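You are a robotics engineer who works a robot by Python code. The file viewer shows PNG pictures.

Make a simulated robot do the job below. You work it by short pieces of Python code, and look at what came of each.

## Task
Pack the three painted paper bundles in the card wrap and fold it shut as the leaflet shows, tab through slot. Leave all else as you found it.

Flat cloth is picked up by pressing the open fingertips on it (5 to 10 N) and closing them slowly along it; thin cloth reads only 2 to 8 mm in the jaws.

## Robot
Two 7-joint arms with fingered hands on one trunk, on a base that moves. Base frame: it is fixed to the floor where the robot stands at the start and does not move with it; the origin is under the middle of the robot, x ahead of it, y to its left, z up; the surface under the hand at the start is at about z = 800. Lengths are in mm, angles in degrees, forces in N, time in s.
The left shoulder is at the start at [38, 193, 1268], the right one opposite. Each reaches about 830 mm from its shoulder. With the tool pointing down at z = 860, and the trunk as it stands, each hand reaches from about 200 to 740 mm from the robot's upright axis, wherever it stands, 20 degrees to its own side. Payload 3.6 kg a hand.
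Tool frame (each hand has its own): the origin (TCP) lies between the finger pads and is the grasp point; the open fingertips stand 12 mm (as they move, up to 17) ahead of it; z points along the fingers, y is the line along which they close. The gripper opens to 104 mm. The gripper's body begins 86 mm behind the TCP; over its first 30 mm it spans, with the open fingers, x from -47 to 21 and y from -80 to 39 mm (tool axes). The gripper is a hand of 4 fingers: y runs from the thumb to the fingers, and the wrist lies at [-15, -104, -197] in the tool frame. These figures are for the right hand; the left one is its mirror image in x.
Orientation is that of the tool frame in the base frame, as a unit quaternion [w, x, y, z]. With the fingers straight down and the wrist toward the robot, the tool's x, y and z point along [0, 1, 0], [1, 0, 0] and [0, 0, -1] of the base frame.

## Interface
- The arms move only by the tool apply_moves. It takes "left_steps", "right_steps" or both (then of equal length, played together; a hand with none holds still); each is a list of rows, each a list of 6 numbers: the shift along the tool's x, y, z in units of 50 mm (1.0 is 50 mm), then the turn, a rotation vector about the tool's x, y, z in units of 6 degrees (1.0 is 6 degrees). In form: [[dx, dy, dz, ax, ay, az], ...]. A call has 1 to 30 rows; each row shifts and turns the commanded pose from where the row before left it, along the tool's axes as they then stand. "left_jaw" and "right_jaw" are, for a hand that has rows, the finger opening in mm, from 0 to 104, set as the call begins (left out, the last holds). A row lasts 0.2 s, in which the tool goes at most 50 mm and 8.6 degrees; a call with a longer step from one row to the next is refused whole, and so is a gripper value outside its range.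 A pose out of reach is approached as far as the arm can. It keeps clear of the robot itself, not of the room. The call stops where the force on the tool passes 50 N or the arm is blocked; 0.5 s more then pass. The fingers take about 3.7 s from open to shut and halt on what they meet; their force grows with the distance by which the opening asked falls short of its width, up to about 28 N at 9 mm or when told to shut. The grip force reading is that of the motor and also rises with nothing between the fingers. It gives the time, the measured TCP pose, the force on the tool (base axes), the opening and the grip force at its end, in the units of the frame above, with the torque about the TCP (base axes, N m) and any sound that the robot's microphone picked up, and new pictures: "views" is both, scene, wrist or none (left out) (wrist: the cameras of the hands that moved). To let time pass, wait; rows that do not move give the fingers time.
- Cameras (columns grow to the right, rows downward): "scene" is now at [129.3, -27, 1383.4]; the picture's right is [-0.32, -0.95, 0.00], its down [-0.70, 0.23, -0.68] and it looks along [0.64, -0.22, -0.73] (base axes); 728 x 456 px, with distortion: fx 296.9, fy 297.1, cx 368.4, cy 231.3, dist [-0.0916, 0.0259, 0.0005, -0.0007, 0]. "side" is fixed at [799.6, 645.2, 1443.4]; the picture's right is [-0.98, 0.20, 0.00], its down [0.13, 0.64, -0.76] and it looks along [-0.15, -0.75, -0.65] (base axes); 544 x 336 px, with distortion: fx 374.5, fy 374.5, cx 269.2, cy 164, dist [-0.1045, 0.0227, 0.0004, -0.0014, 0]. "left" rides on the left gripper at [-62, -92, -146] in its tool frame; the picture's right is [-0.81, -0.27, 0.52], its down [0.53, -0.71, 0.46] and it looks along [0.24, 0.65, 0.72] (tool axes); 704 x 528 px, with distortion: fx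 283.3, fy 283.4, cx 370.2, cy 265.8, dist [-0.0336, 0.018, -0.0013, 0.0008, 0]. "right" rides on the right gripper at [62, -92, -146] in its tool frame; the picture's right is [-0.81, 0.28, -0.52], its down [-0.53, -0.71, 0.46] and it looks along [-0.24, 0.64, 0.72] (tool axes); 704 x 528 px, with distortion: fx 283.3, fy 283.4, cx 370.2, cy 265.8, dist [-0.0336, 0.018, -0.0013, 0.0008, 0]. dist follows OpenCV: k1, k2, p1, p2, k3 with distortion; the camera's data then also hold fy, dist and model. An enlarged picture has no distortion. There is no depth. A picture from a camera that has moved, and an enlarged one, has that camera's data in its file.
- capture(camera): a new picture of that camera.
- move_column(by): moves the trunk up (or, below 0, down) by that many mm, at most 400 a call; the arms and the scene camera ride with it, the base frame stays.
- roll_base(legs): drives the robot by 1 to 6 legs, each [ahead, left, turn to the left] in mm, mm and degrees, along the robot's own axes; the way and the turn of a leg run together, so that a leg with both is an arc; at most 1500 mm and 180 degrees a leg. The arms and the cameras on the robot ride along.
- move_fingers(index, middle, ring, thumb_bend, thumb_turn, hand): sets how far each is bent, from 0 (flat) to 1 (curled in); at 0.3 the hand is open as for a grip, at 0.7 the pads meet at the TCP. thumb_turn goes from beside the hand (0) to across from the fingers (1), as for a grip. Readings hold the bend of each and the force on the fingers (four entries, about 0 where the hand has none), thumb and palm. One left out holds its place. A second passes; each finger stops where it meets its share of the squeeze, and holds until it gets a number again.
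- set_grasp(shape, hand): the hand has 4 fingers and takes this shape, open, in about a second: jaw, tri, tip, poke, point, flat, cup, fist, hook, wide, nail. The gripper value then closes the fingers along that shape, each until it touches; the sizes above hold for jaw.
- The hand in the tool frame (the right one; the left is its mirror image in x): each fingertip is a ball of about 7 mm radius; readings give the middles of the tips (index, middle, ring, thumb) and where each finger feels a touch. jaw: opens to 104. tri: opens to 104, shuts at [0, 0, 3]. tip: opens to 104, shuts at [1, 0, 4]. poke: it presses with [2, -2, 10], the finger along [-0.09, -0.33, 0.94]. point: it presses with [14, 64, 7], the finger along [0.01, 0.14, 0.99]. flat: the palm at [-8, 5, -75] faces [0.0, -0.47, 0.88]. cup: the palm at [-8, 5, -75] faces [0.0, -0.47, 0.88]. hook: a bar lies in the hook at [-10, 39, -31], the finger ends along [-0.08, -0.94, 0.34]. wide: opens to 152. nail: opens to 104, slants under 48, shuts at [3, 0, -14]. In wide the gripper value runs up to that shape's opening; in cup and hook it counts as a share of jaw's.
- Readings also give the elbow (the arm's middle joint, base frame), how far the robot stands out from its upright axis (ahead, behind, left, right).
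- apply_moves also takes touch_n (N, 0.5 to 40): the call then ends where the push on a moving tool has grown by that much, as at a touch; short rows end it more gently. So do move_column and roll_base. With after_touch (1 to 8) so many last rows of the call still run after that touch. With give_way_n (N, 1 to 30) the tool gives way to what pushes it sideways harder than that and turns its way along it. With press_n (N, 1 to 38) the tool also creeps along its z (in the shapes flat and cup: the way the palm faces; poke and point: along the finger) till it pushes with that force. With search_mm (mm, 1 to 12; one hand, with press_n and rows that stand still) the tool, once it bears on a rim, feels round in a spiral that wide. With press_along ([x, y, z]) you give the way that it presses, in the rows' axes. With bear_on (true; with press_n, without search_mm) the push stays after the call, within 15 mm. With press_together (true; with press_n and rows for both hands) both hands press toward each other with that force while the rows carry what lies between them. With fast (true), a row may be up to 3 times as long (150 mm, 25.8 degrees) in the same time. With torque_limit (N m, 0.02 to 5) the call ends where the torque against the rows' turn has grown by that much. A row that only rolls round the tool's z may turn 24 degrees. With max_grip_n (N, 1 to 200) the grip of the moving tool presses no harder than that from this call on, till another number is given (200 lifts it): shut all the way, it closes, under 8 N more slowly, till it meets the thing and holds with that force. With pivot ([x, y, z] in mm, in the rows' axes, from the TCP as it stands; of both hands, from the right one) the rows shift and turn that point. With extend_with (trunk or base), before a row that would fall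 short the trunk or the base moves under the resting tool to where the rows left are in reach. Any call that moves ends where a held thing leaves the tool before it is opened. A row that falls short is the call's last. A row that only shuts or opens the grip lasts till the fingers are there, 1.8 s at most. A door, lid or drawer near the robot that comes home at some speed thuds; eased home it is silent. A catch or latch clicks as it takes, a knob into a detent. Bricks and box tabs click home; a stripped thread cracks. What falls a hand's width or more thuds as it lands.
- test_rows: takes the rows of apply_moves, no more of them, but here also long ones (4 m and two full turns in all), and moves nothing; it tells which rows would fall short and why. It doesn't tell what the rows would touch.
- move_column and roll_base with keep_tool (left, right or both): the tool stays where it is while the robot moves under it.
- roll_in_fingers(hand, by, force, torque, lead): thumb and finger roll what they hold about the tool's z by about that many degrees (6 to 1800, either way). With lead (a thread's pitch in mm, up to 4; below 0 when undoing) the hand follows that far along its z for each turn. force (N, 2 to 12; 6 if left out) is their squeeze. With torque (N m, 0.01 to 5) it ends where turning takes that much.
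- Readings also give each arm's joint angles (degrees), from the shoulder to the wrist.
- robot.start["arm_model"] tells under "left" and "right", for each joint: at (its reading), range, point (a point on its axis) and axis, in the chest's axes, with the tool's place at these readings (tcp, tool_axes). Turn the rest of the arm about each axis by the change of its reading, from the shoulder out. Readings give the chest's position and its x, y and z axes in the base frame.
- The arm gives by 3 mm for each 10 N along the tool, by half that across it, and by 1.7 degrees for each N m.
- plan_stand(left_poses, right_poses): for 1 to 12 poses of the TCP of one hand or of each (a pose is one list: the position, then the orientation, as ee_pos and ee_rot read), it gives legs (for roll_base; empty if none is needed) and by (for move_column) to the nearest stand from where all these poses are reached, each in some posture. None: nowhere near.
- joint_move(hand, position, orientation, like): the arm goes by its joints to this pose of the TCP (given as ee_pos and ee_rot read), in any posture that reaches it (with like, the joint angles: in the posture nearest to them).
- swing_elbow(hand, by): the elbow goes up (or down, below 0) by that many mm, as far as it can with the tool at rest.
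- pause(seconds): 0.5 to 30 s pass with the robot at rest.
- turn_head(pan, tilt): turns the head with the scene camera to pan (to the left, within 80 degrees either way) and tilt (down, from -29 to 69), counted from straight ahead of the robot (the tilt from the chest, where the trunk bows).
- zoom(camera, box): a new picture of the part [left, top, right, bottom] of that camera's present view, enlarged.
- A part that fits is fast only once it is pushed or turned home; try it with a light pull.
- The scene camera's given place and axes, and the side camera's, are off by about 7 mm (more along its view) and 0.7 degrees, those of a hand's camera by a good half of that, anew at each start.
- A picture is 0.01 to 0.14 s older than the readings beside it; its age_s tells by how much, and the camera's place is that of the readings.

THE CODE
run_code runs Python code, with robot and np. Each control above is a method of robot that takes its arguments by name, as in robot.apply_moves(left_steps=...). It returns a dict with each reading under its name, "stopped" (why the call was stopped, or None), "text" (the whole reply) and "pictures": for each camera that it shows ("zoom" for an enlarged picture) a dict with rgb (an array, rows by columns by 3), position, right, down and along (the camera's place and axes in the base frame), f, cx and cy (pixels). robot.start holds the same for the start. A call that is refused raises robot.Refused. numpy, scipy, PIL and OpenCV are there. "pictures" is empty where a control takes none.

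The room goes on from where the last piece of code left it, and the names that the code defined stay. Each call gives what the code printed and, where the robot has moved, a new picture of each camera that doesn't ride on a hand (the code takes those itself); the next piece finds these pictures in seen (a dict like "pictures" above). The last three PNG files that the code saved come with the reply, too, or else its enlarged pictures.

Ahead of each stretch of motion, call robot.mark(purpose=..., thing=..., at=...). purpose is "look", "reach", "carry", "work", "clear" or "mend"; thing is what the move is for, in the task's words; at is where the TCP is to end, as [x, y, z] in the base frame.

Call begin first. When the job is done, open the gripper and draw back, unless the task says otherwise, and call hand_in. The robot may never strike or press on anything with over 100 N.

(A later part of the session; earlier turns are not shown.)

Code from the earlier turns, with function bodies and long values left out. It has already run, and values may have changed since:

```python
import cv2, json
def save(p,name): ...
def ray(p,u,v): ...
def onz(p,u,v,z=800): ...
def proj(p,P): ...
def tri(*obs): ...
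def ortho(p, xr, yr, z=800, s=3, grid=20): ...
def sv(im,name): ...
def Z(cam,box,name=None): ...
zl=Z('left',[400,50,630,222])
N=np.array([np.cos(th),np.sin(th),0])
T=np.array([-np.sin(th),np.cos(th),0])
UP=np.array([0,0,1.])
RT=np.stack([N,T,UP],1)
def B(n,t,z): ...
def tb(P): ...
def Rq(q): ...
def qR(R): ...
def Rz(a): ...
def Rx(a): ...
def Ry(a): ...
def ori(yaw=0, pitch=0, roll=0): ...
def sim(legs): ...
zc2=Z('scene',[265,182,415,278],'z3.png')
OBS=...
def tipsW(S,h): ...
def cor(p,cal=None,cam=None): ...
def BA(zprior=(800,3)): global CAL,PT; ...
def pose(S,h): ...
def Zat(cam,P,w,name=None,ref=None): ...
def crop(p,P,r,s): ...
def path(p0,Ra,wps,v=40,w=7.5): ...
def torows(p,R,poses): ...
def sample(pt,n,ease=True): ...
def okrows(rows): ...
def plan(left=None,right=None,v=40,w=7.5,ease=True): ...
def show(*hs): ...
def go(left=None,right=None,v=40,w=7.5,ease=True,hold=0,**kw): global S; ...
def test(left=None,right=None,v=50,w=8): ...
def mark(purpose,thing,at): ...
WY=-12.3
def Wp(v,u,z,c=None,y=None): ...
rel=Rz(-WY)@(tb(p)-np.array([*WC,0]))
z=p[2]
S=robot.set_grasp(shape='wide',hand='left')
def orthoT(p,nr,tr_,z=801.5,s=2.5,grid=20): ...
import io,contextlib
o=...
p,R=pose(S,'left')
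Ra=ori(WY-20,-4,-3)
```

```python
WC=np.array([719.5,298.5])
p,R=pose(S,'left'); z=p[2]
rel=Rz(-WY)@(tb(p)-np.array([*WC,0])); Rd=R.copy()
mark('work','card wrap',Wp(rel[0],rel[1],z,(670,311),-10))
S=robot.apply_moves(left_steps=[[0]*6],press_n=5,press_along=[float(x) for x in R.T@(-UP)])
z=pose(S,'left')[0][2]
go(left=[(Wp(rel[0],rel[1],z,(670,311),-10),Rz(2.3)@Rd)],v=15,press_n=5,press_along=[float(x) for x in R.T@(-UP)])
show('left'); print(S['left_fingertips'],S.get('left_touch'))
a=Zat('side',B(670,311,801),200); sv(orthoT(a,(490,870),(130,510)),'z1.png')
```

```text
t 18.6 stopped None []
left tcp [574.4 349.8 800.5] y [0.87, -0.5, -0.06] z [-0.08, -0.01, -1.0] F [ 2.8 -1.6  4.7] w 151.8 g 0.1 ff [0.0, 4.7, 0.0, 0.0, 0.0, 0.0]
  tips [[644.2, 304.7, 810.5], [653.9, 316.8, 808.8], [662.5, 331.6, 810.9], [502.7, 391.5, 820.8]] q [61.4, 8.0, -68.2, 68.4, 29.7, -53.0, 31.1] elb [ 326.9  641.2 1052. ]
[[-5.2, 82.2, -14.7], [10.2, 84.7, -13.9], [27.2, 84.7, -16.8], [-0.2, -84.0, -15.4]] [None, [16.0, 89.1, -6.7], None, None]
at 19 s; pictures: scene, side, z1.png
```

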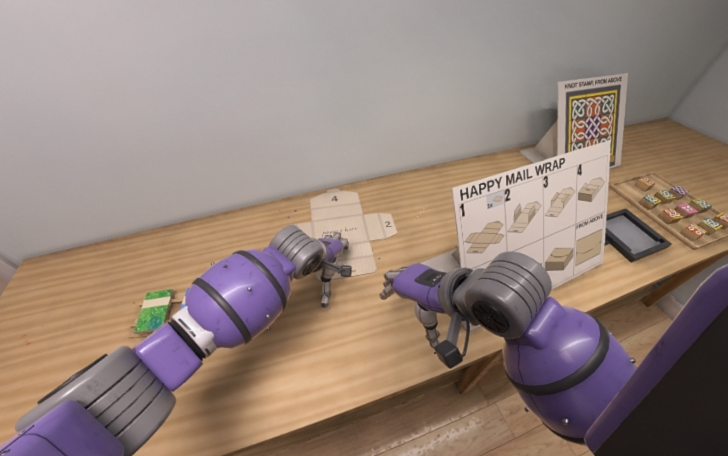

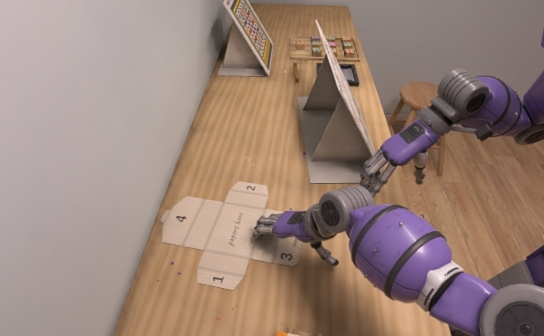

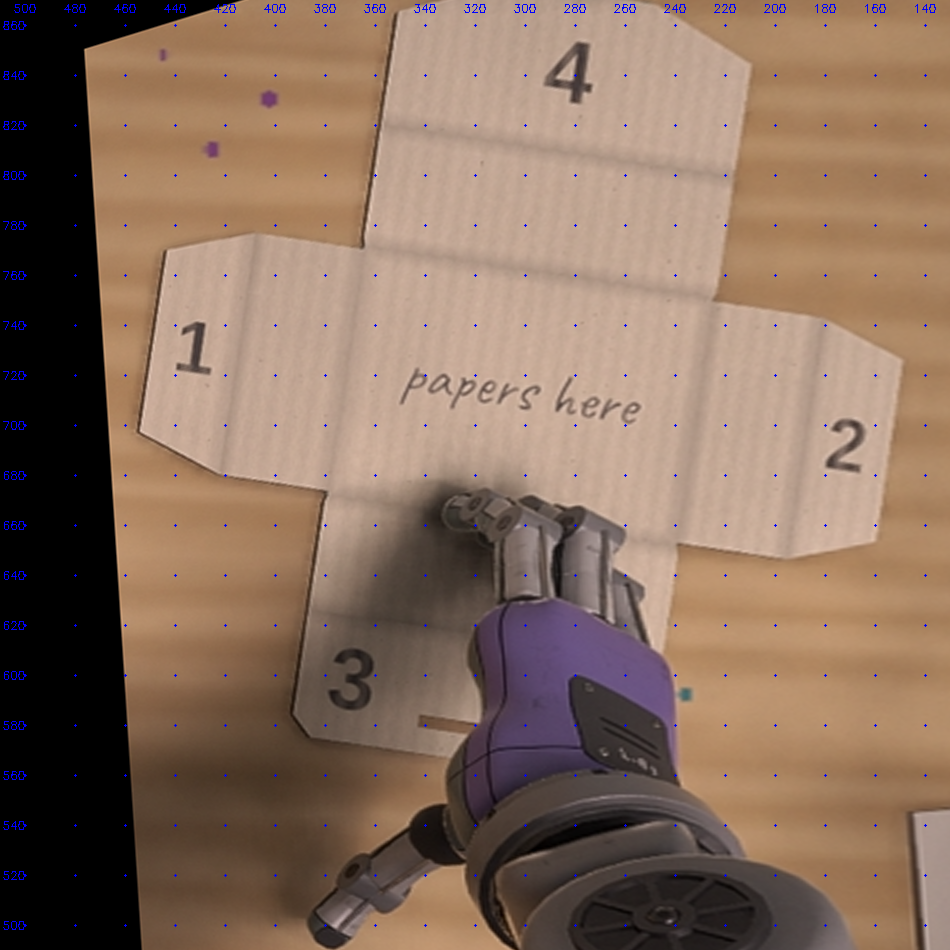

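```python
def orthoW(p,vr,ur,c,yaw,z=801.5,s=5,grid=10):
    vs=np.arange(vr[1],vr[0],-1/s); us=np.arange(ur[1],ur[0],-1/s)
    U,V=np.meshgrid(us,vs); M=RT@Rz(yaw); P=B(c[0],c[1],z)+V[...,None]*M[:,0]+U[...,None]*M[:,1]
    uv=proj(p,P).astype(np.float32)
    im=cv2.remap(np.asarray(p['rgb']).astype(np.uint8),uv[...,0],uv[...,1],cv2.INTER_CUBIC)
    for x in range(int(np.ceil(vr[0]/grid)*grid),int(vr[1]),grid):
        r_=int(round((vr[1]-x)*s)); cv2.putText(im,str(x),(2,r_+4),0,0.38,(0,0,255),1)
        for y in range(int(np.ceil(ur[0]/grid)*grid),int(ur[1]),grid):
            cv2.circle(im,(int(round((ur[1]-y)*s)),r_),1,(0,0,255),-1)
    for y in range(int(np.ceil(ur[0]/grid)*grid),int(ur[1]),grid):
        cv2.putText(im,str(y),(int(round((ur[1]-y)*s))-10,12),0,0.38,(0,0,255),1)
    return im
c0=np.mean([tb(PT[k])[:2] for k in ('cFL','cFR','cBL','cBR')],0)
d=tb(PT['f1a']+PT['f1b']-PT['f2a']-PT['f2b']); y0=-np.degrees(np.arctan2(d[0],d[1])); print(c0,y0)
for k in list(PT)[:10]: print(k,Rz(-y0)@(tb(PT[k])-[*c0,0]))
sv(orthoW(cor(zl),(-155,20),(-80,160),c0,y0),'z1.png'); sv(orthoW(cor(zc2),(20,185),(-80,160),c0,y0),'z2.png')
a=Zat('side',B(870,280,801),91); sv(orthoW(a,(130,185),(-45,45),(711.4,302),-8.5,s=10,grid=5),'z3.png')
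```

```text
[725.5 296. ] -12.316179689786939
cFL [-49.6  70.7 801.5]
cFR [-49.8 -70.7 802. ]
cBL [ 50.5  70.6 800.8]
cBR [ 48.8 -70.5 801.8]
f1a [-36.5 148.4 801.4]
f1b [ 36.5 148.5 801.5]
f2a [ -36.6 -148.4  801.2]
f2b [  36.6 -148.5  801.3]
f4L [144.3  71.  801.3]
f4R [144.5 -70.8 801.5]
at 19 s; pictures: z1.png, z2.png, z3.png
```

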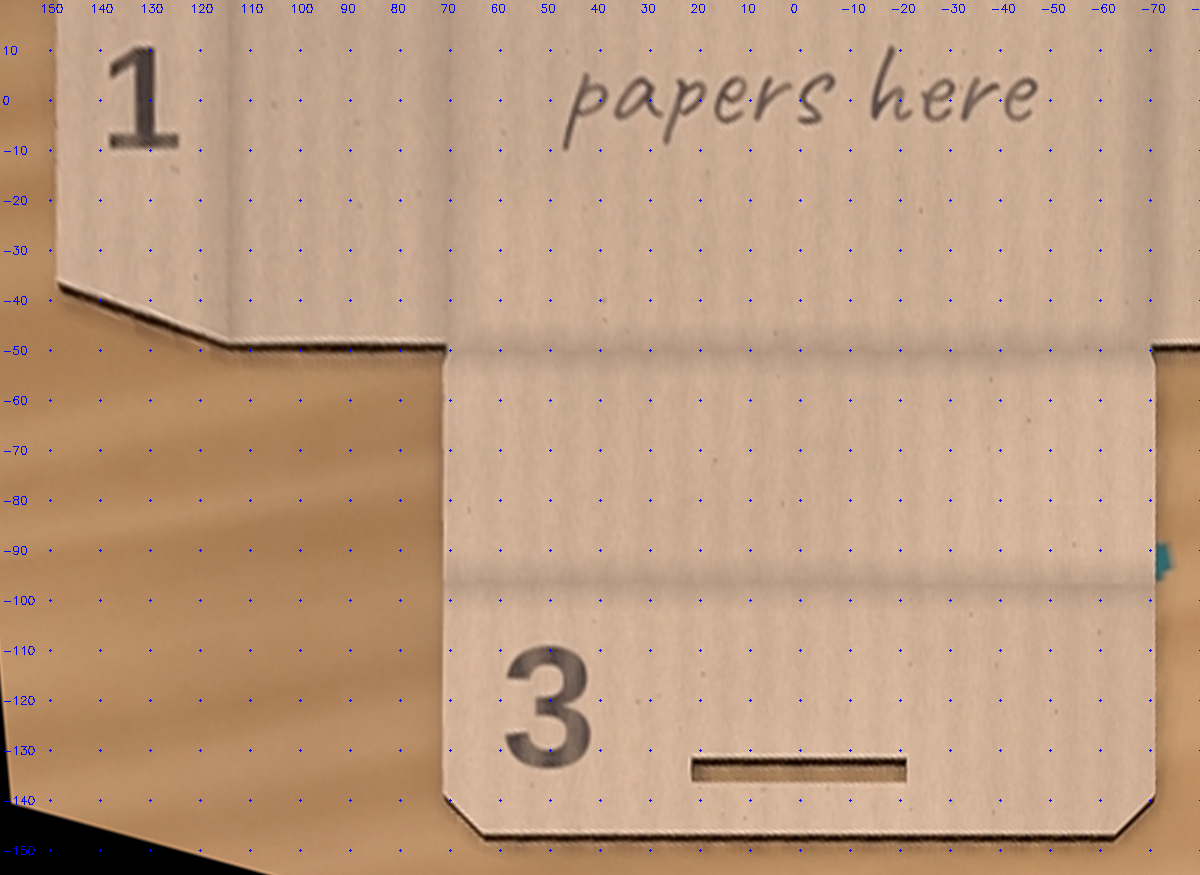

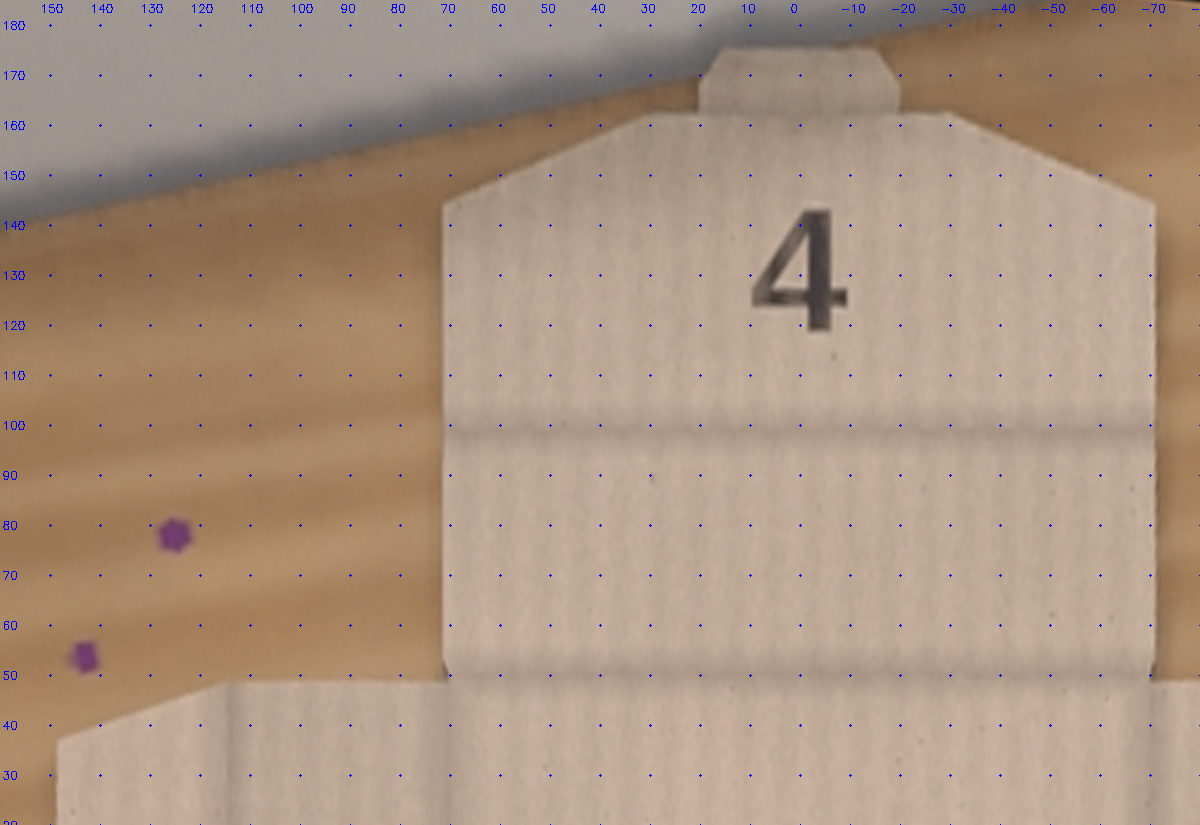

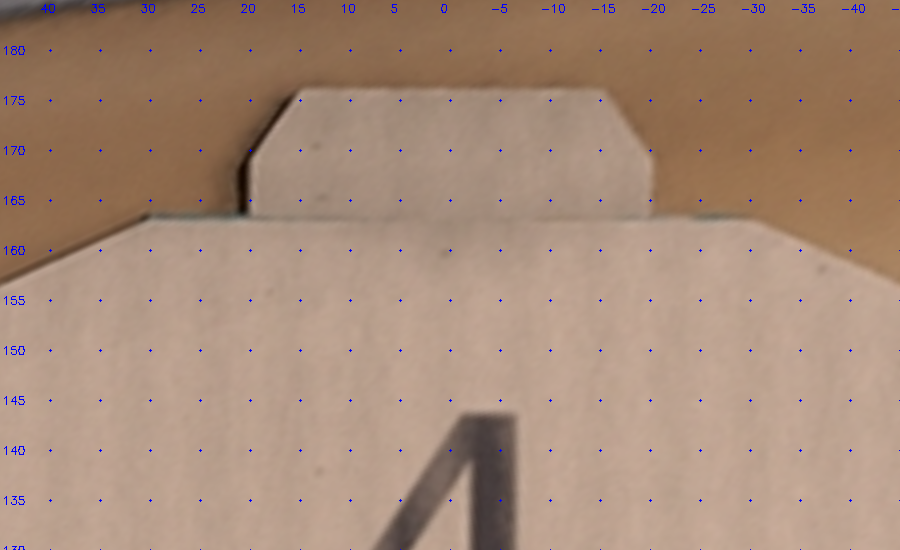

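```python
WC=np.array([711.9,302.]); WY=-8.5
p,R=pose(S,'left')
Ra=ori(WY-7,1.5); th_=np.array([0,-57,2.])
Pt=Wp(-128.5,3,822); Pa=Pt-Ra@th_
mark('mend','card wrap',Pa)
go(left=[(p+UP*20+B(10,-6,0),R),(Pa+UP*4+B(-10,6,0),Ra),(Pa,Ra)],v=14,left_jaw=100,hold=1)
show('left'); print(S['left_fingertips'],S.get('left_touch')); print(tb(Pt))
a=Zat('left',Pt-UP*15,160,'z1.png')
```

```text
t 20.9 stopped None []
left tcp [638.5 308.6 822.7] y [0.96, -0.27, 0.01] z [0.01, -0.0, -1.0] F [ 1.  -0.3 -0.7] w 97.1 g 0.0 ff [0.0, 0.0, 0.0, 0.1, 0.1, 0.0]
  tips [[690.6, 287.8, 820.2], [696.1, 303.6, 819.7], [701.3, 319.8, 823.7], [582.5, 324.7, 819.4]] q [70.7, -6.5, -74.0, 45.8, 22.8, -49.9, 48.8] elb [ 348.7  553.8 1094.5]
[[-5.9, 55.8, 3.1], [10.8, 56.8, 3.7], [27.8, 57.5, -0.3], [0.3, -58.3, 2.6]] None
[585.3 324.  822. ]
at 21 s; pictures: scene, side, z1.png
```

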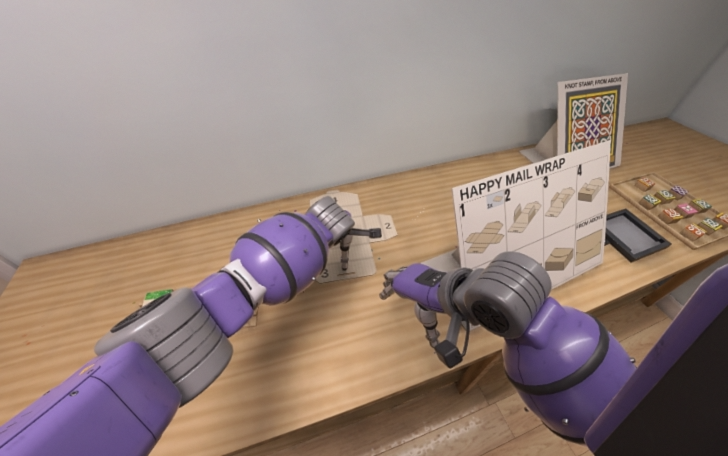

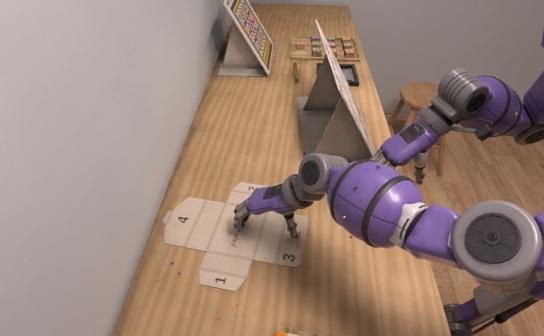

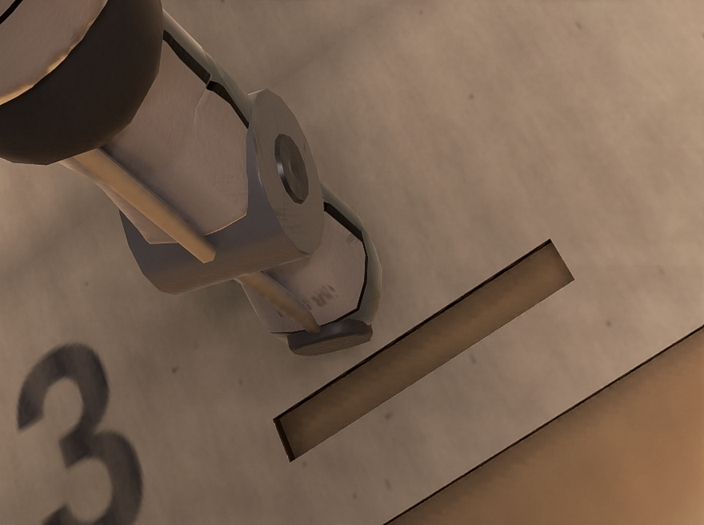

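```python
def wl(P,c=None,y=None):
    c=WC if c is None else c; y=WY if y is None else y
    return (tb(P)-[*c,0])@Rz(y)
print([wl(onz(a,u,v,801.5)) for u,v in [(273,420),(290,461),(550,239),(574,279)]])
p,R=pose(S,'left')
mark('reach','card wrap',p+B(3.5,-.5,-10))
go(left=[(p+B(3.5,-.5,-5),R),(p+B(3.5,-.5,-14),R)],v=3,touch_n=3,ease=False)
def touchW(h):
    p,R=pose(S,h); return [None if t is None else wl(p+R@np.array(t)).round(1).tolist() for t in (S.get(h+'_touch') or [])]
show('left'); print(S['left_fingertips'],S.get('left_touch'),touchW('left'))
```

```text
[array([-137.7,   23.8,  801.5]), array([-142.5,   23.7,  801.5]), array([-137.8,  -19.6,  801.5]), array([-142.6,  -19.6,  801.5])]
t 22.7 stopped stopped in row 6 (left hand): the force on the tool changed by as much as was asked; the commanded pose now lies on the row's line, as far along as the tool got []
left tcp [641.9 309.1 812.7] y [0.96, -0.27, 0.01] z [0.01, -0.0, -1.0] F [ 0.1 -0.7  0.4] w 97.0 g 0.1 ff [0.0, 0.6, 0.1, 0.0, 0.0, 0.0]
  tips [[694.1, 288.2, 810.3], [699.6, 304.0, 809.7], [704.8, 320.2, 813.8], [586.0, 325.3, 809.4]] q [73.7, -7.7, -82.2, 41.0, 28.7, -45.5, 51.9] elb [ 354.9  550.  1106. ]
[[-5.9, 55.8, 3.1], [10.8, 56.8, 3.7], [27.8, 57.5, -0.3], [0.3, -58.3, 2.6]] [None, [7.0, 59.4, 11.6], None, None] [None, [-10.3, -3.9, 801.9], None, None]
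at 23 s; pictures: scene, side
```

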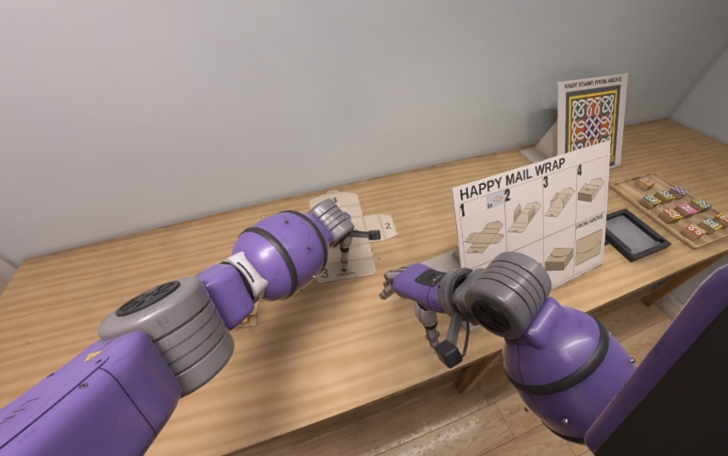

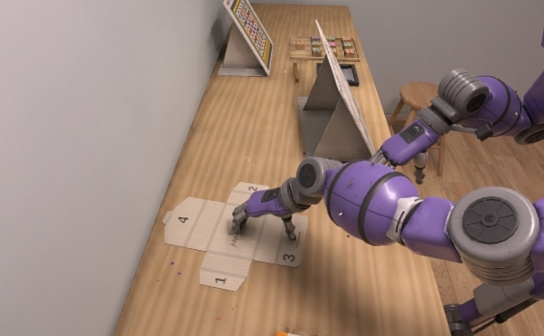

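```python
Pq=Wp(-130,0,802)
a=Zat('left',Pq,300); b=Zat('side',Pq,91); c=Zat('scene',Pq,122); d=Zat('right',Pq,160)
sv(np.vstack([np.hstack([orthoW(x,(-160,-90),(-75,75),WC,WY,s=4) for x in (a,b)]),np.hstack([orthoW(x,(-160,-90),(-75,75),WC,WY,s=4) for x in (c,d)])]),'z1.png')
```

```text
at 23 s; pictures: z1.png
```

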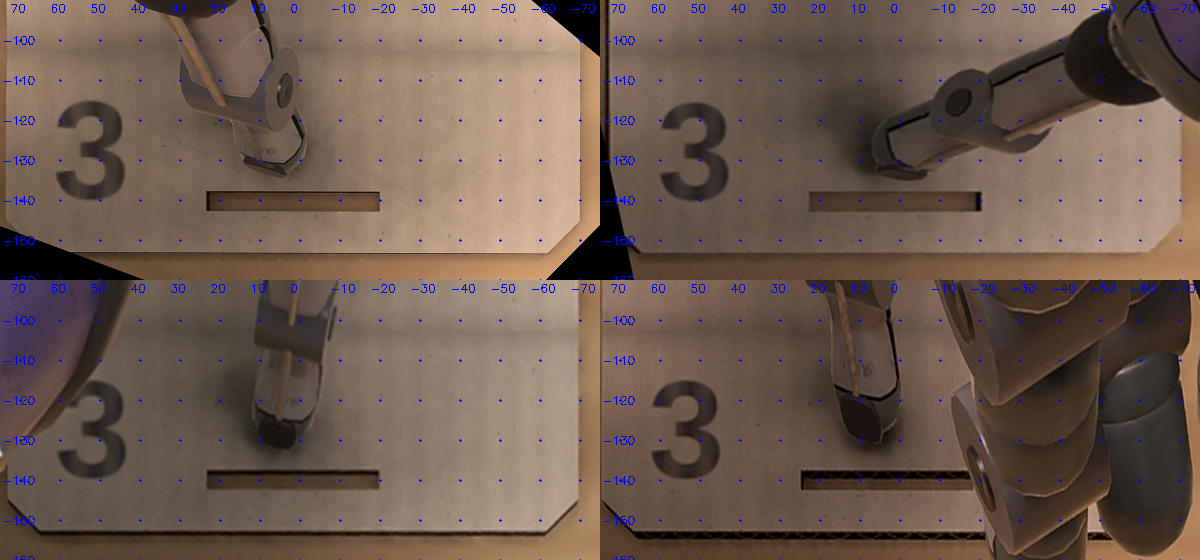

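```python
WC=tb(Wp(-6.3,1.7,0))[:2]
p,R=pose(S,'left'); z=p[2]; Rd=R@Rx(-0.8)
rel=wl(p); rel[0]-=8
Pe=Wp(rel[0],rel[1],z,(650,318),-7.5)
mark('work','card wrap',Pe)
go(left=[(p+B(-2,.3,0),Rd,2),(p+B(-12,1.8,0),Rd,5),(Pe,Rz(1)@Rd,14)],press_n=3,ease=False)
show('left'); print(S['left_fingertips'],S.get('left_touch'))
a=Zat('side',B(650,318,801),220); sv(orthoT(a,(470,850),(130,510)),'z1.png')
```

```text
t 24.6 stopped None []
left tcp [577.7 322.9 811.8] y [0.97, -0.25, 0.03] z [0.03, -0.01, -1.0] F [1.4 0.1 4.6] w 98.1 g 0.1 ff [0.0, 1.8, 0.0, 0.0, 3.1, 0.1]
  tips [[630.3, 303.1, 810.3], [635.5, 319.0, 809.7], [640.3, 335.3, 813.7], [521.5, 338.0, 807.6]] q [68.0, 3.9, -83.3, 68.8, 17.4, -58.8, 65.0] elb [ 343.6  614.6 1076.8]
[[-5.9, 55.8, 3.1], [10.8, 56.8, 3.7], [27.8, 57.5, -0.3], [0.3, -58.3, 2.6]] [None, [8.7, 59.5, 10.5], None, [0.0, -59.1, 8.2]]
at 25 s; pictures: scene, side, z1.png
```

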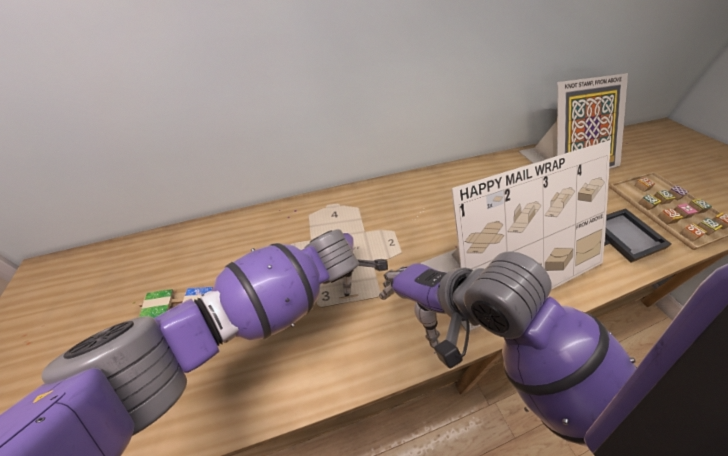

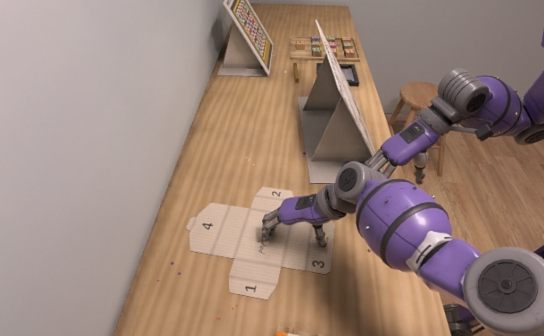

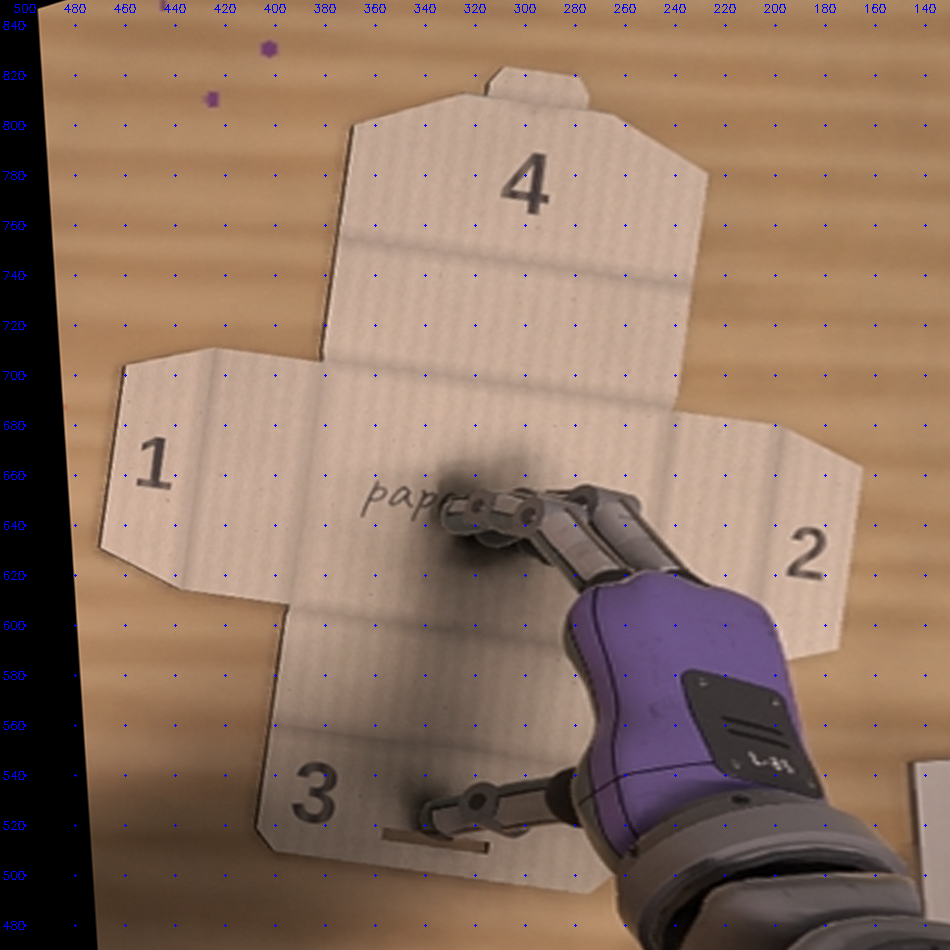

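```python
WC=np.array([646.5,317.7]); WY=-7.8
p,R=pose(S,'left'); z=p[2]; rel=wl(p); Rd=ori(WY-7,1.6)
wps=[(Wp(rel[0],rel[1],z,(n,t),y),Rz(y-WY)@Rd) for n,t,y in [(560,338,-5),(482,360,-1.5),(452,388,0),(438,425,0)]]
test(left=wps)
mark('work','card wrap',wps[-1][0])
go(left=wps,v=14,press_n=3,press_along=[float(x) for x in Rd.T@(-UP)])
show(); print(S['left_fingertips'],S.get('left_touch'))
a=Zat('side',B(440,420,801),260); sv(orthoT(a,(260,640),(230,610)),'z1.png')
```

```text
every row is in reach
left fingertips at the last pose, as now bent (base frame): [[517.0, 282.0, 809.0], [523.0, 298.0, 808.0], [530.0, 314.0, 812.0], [413.0, 331.0, 807.0]]
t 28.9 stopped None []
left tcp [371.4 419.3 812.4] y [0.99, -0.12, 0.03] z [0.03, -0.0, -1.0] F [-0.3 -0.4  2.1] w 98.1 g 0.0 ff [0.1, 1.8, 0.0, 0.1, 0.2, 0.0]
  tips [[426.1, 406.6, 810.9], [430.7, 423.0, 809.7], [431.8, 439.8, 814.4], [313.7, 426.8, 808.2]] q [47.4, 27.1, -88.0, 118.9, -6.7, -87.6, 82.9] elb [ 245.9  736.7 1019.4]
right tcp [378.9 264.2 915.9] y [0.94, 0.34, 0.01] z [0.01, 0.0, -1.0] F [ 0.5 -0.9  0. ] w 101.3 g 0.1 ff [0.0, 0.1, 0.0, 0.1, 0.0, 0.0]
  tips [[432.2, 289.8, 913.8], [438.0, 274.1, 912.2], [443.7, 258.8, 916.4], [323.6, 244.1, 913.6]] q [1.6, 26.2, -6.4, 142.6, 22.3, -83.0, 6.8] elb [ 43.9 101.2 985.1]
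[[-5.9, 55.8, 3.1], [10.9, 58.3, 4.4], [27.8, 57.5, -0.3], [0.3, -58.3, 2.6]] [None, [9.0, 60.4, 12.1], None, None]
at 29 s; pictures: scene, side, z1.png
```

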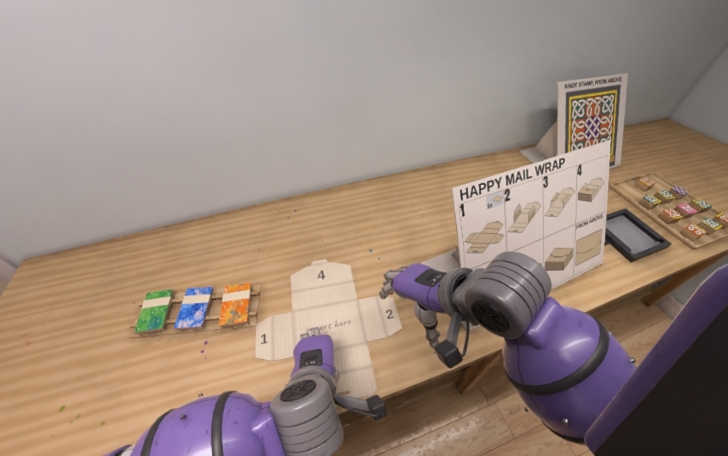

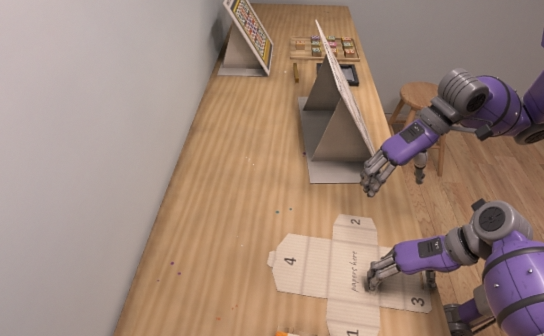

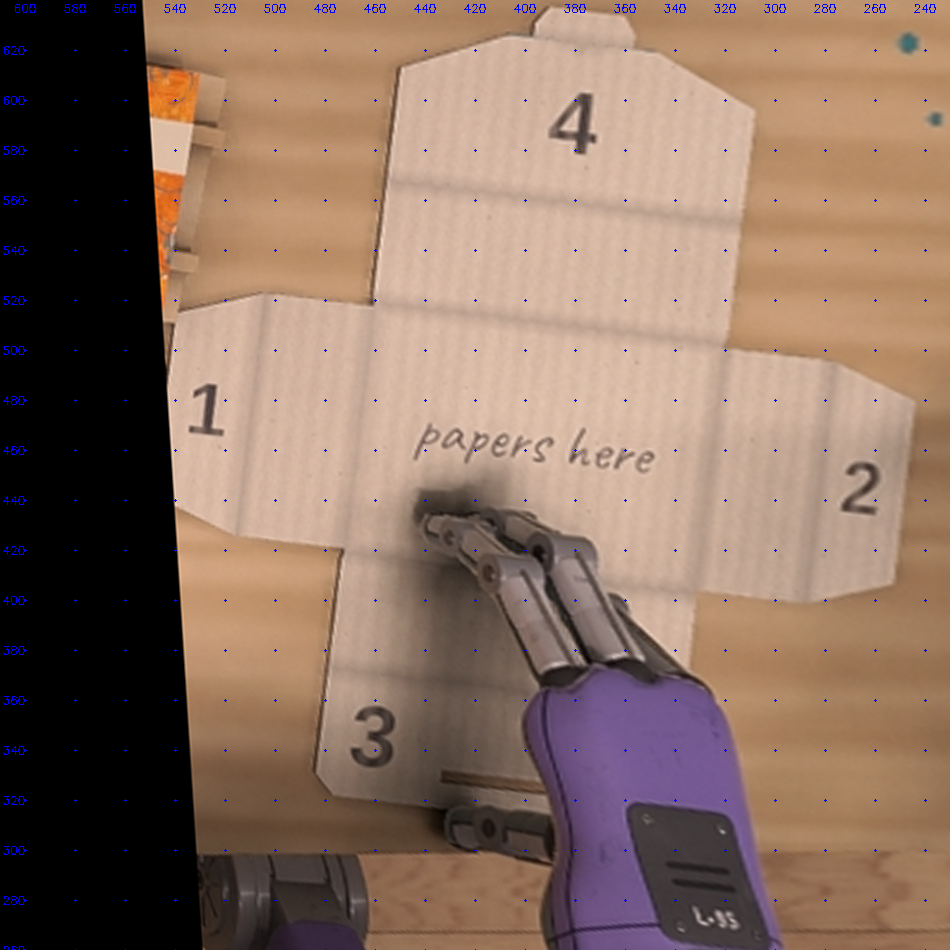

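```python
BU={}
for b in 'obg':
    c={k:np.mean([tb(onz(cor(p),u,v,819.6))[:2] for p,u,v in OBS[b+k]],0) for k in ('FL','FR','BL','BR')}
    d=c['BL']+c['BR']-c['FL']-c['FR']; BU[b]=(np.mean(list(c.values()),0),np.degrees(np.arctan2(d[1],d[0]))); print(b,BU[b],np.linalg.norm(d)/2)
def grip_pose(b,z):
    c,y=BU[b]; R=ori(y); return B(c[0],c[1],z)-R@np.array([4.,0,0]),R
p,R=pose(S,'left')
Pg,Rg=grip_pose('o',845)
mark('reach','orange paper bundle',Pg)
go(left=[(p+UP*14,R)],v=14)
go(left=[(p+UP*55+B(50,40,0),R),(Pg+UP*20+B(-20,-15,0),Rg),(Pg,Rg)],left_jaw=118)
show('left'); print(S['left_fingertips'],tb(Pg))
a=Zat('left',Pg-UP*25,400,'z1.png')
b=Zat('side',B(460,396,801),260); sv(orthoT(b,(280,660),(210,590)),'z2.png')
```

```text
o (array([568.6, 574.9]), np.float64(-8.973881367426593)) 94.7002111279952
b (array([588.7, 662.7]), np.float64(-14.179838631294494)) 94.94204216474597
g (array([608.6, 748.4]), np.float64(-7.890902306075001)) 94.84127673667088
t 31.6 stopped None []
left tcp [569.8 569.1 844. ] y [0.99, -0.16, -0.0] z [-0.0, 0.0, -1.0] F [ 1.  -1.1 -0.2] w 113.7 g 0.1 ff [0.1, 0.0, 0.1, 0.1, 0.1, 0.1]
  tips [[632.0, 552.2, 842.2], [636.8, 569.3, 843.8], [640.4, 585.8, 846.4], [504.1, 579.9, 846.5]] q [64.0, 43.2, -74.3, 98.4, 27.0, -56.4, 57.1] elb [ 288.7  812.9 1106.9]
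[[-6.8, 64.1, 1.6], [10.8, 66.1, 0.0], [27.7, 67.0, -2.6], [0.2, -66.6, -2.3]] [568.  570.9 845. ]
at 32 s; pictures: scene, side, z1.png, z2.png
```

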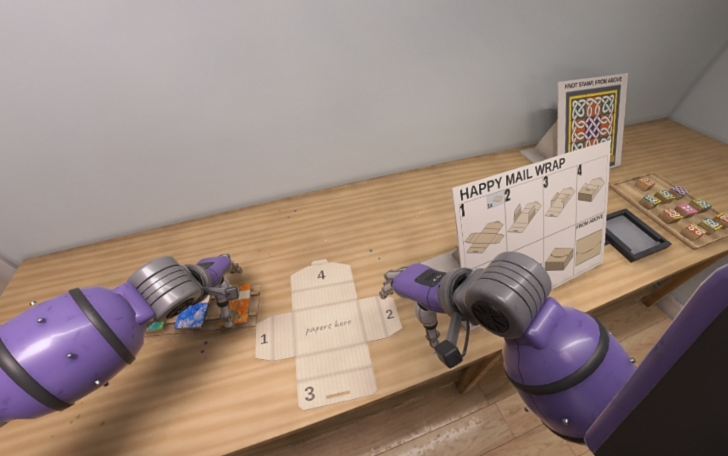

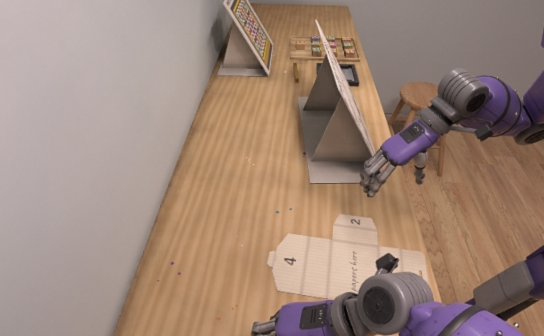

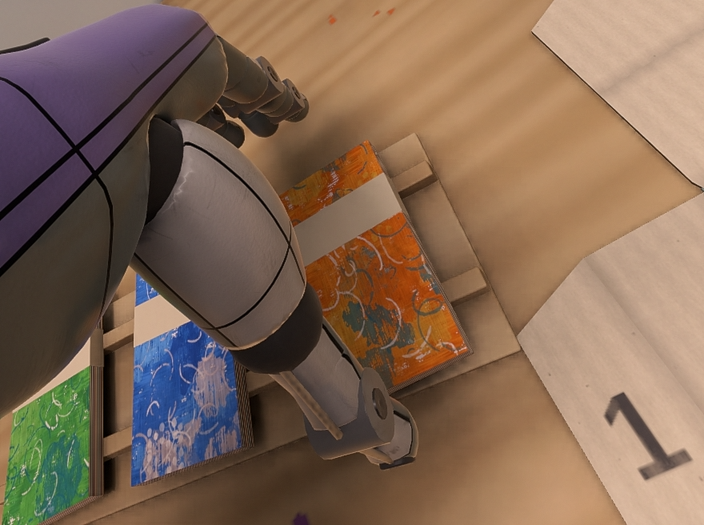

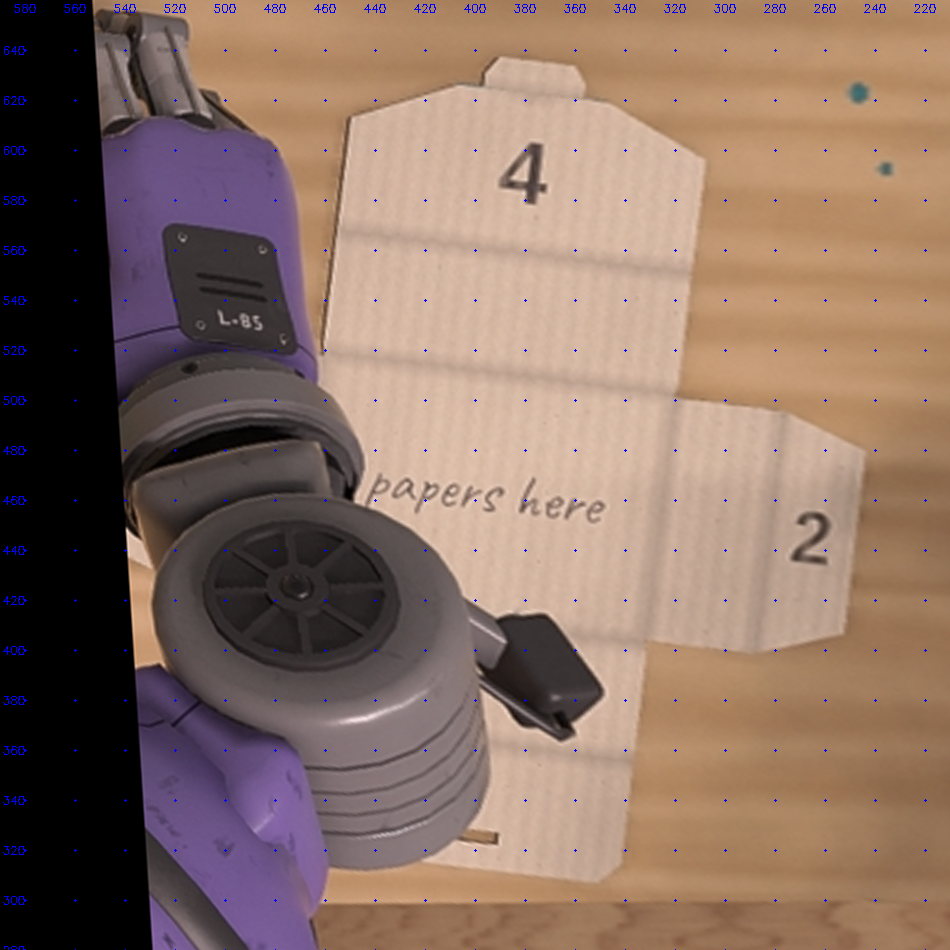

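```python
WC=np.array([460.7,396.]); WY=-7.0
print(tb(onz(a,468,348,819.7)),tb(onz(a,370,141,819.7)),tb(onz(a,521,349,802.5)))
Pg,Rg=grip_pose('o',820.3)
mark('reach','orange paper bundle',Pg)
go(left=[(Pg,Rg)],v=10)
show('left')
S=robot.apply_moves(left_steps=[[0]*6],left_jaw=80,max_grip_n=8)
show('left'); print(S['left_fingertips'],S.get('left_touch'))
a=Zat('left',Pg,400,'z1.png')
```

```text
[517.1 551.6 819.7] [609.  536.5 819.7] [511.6 539.5 802.5]
t 32.7 stopped None []
left tcp [567.5 572.5 822.4] y [0.99, -0.16, -0.0] z [-0.0, 0.0, -1.0] F [-0.6  0.2 -1. ] w 113.7 g 0.1 ff [0.1, 0.0, 0.0, 0.0, 0.1, 0.0]
  tips [[629.7, 555.8, 820.6], [634.4, 572.8, 822.2], [638.0, 589.4, 824.8], [501.7, 583.1, 824.9]] q [61.7, 42.5, -74.5, 95.8, 24.7, -53.7, 57.7] elb [ 280.4  808.3 1097.1]
t 34.4 stopped None []
left tcp [567.2 573.4 823.2] y [0.99, -0.16, -0.0] z [-0.0, 0.0, -1.0] F [0.7 0.3 1.4] w 85.5 g 7.8 ff [4.8, 2.3, 0.7, 0.1, 7.1, 0.0]
  tips [[611.5, 560.1, 818.3], [615.6, 576.9, 819.1], [617.3, 593.9, 823.0], [508.7, 582.2, 821.6]] q [61.8, 42.6, -74.5, 95.9, 24.8, -53.8, 57.6] elb [ 280.9  810.3 1097.5]
[[-6.2, 45.8, 4.7], [11.0, 47.3, 4.0], [28.1, 46.3, 0.1], [-0.4, -59.2, 1.8]] [[-6.2, 41.0, 4.5], [10.9, 42.0, 4.4], [28.0, 41.1, 1.3], [0.2, -53.6, 2.4]]
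at 34 s; pictures: scene, side, z1.png
```

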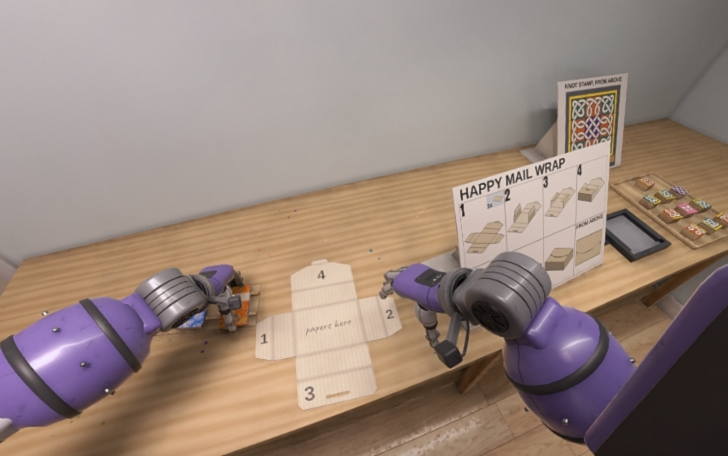

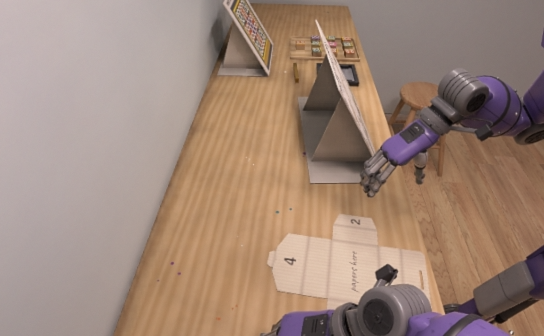

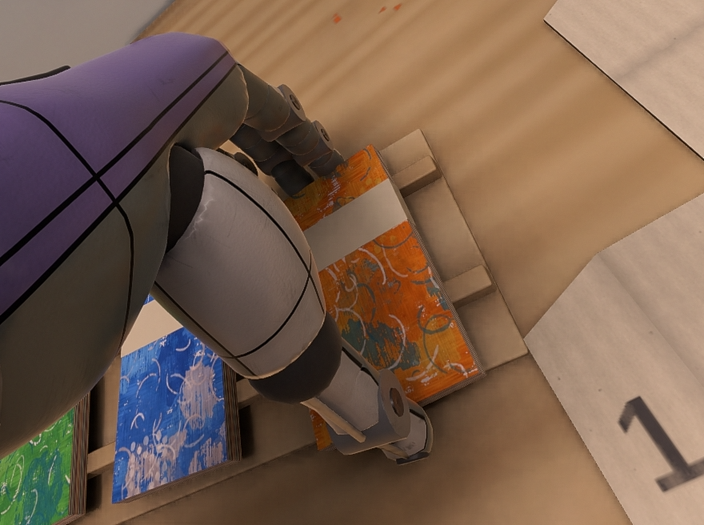

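```python
CMD={}
def cur(h):
    p,R=pose(S,h)
    if h in CMD and np.linalg.norm(CMD[h][0]-p)<5: return CMD[h]
    return p,R
def plan(left=None,right=None,v=40,w=7.5,ease=True):
    W={h:x for h,x in (('left',left),('right',right)) if x}
    pts={h:path(*cur(h),W[h],v,w) for h in W}
    n=int(np.ceil(max(pt[0][-1] for pt in pts.values()))); n+= 1 if (ease and n>=3) else 0
    while True:
        out={h+'_steps':torows(*cur(h),sample(pts[h],n,ease)) for h in W}
        if all(okrows(r) for r in out.values()): return out
        n+=1
def go(left=None,right=None,v=40,w=7.5,ease=True,hold=0,**kw):
    global S
    pl_=plan(left,right,v,w,ease)
    for k in pl_: pl_[k]+= [[0.]*6]*hold
    n=len(next(iter(pl_.values())))
    for i in range(0,n,30):
        S=robot.apply_moves(**{k:r[i:i+30] for k,r in pl_.items()},**kw)
        if S['stopped']: break
    for h,x in (('left',left),('right',right)):
        if x:
            if S['stopped'] or 'press_n' in kw or 'give_way_n' in kw: CMD.pop(h,None)
            else: CMD[h]=(np.array(x[-1][0],float),x[-1][1])
    return S
p,R=pose(S,'left')
off=R.T@((onz(a,481,375,820.3)+onz(a,373,144,819.7))/2-p)+[29,0,0]; print(off)
Rp=ori(WY-90); Pp=Wp(0,0,828)-Rp@np.array([off[0],off[1],0])
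mark('carry','orange paper bundle',Pp-UP*14)
go(left=[(p+UP*25,R,15),((p+Pp)/2+UP*35,ori(WY-48)),(Pp+UP*10,Rp),(Pp,Rp,12)],v=30)
show('left'); print(S['left_fingertips'],S.get('left_touch'),tb(Pp))
a=Zat('left',Pp,500,'z1.png')
```

```text
[ 1.1 -4.8  3.2]
t 35.4 stopped stopped in row 3 (left hand): the held thing left the tool; the commanded pose is now the measured one []
left tcp [566.4 571.1 849.4] y [0.97, -0.23, 0.0] z [0.0, 0.0, -1.0] F [-0.8  1.   0.1] w 78.8 g 0.0 ff [0.1, 0.0, 0.1, 0.0, 0.0, 0.0]
  tips [[610.7, 554.6, 845.5], [615.0, 571.1, 845.5], [617.8, 588.0, 849.4], [519.7, 581.5, 846.3]] q [64.2, 44.9, -74.1, 99.5, 29.2, -53.9, 52.6] elb [ 279.2  822.  1113.1]
[[-6.0, 46.9, 3.9], [11.0, 47.3, 4.0], [28.1, 46.3, 0.1], [-0.4, -47.8, 3.1]] None [459.1 391.4 828. ]
at 35 s; pictures: scene, side, z1.png
```

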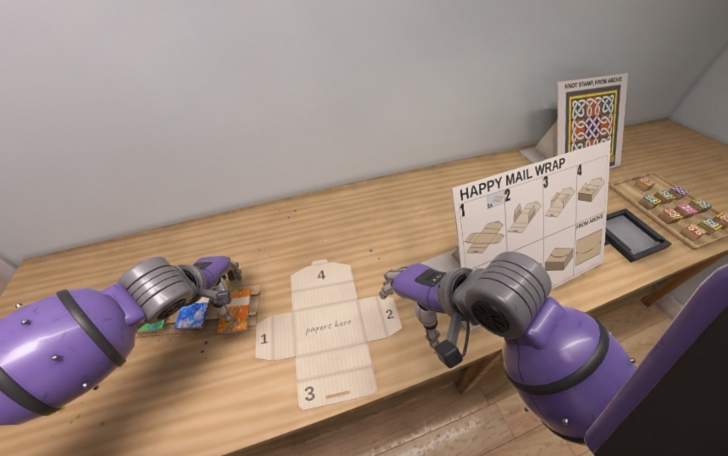

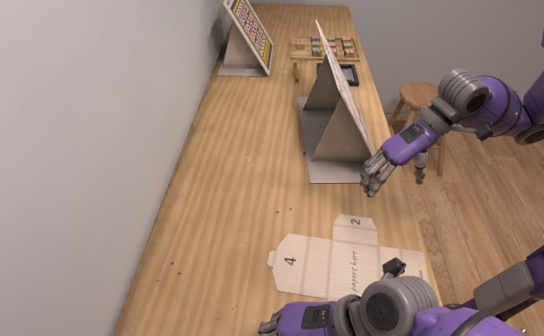

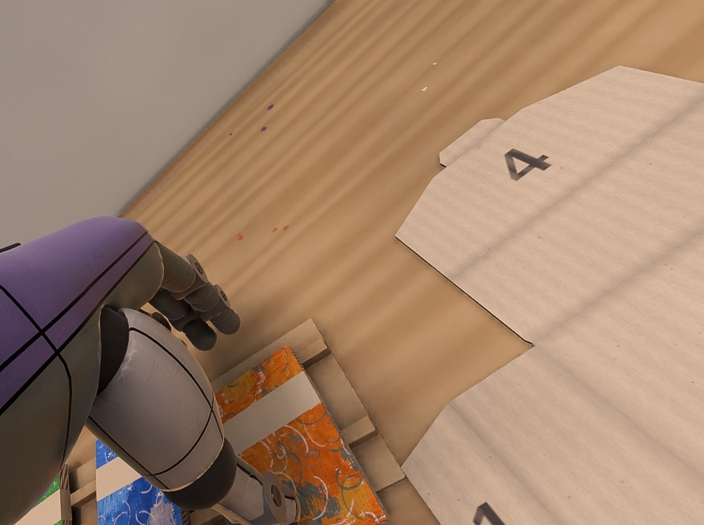

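```python
Pq=B(560,575,820)
a=Zat('left',Pq,400); b=Zat('scene',Pq,130); c=Zat('right',Pq,250)
sv(np.hstack([orthoT(x,(480,640),(520,640),819.7,s=3.5,grid=10) for x in (a,b,c)]),'z1.png'); save(c,'z2.png')
```

```text
at 35 s; pictures: z1.png, z2.png
```

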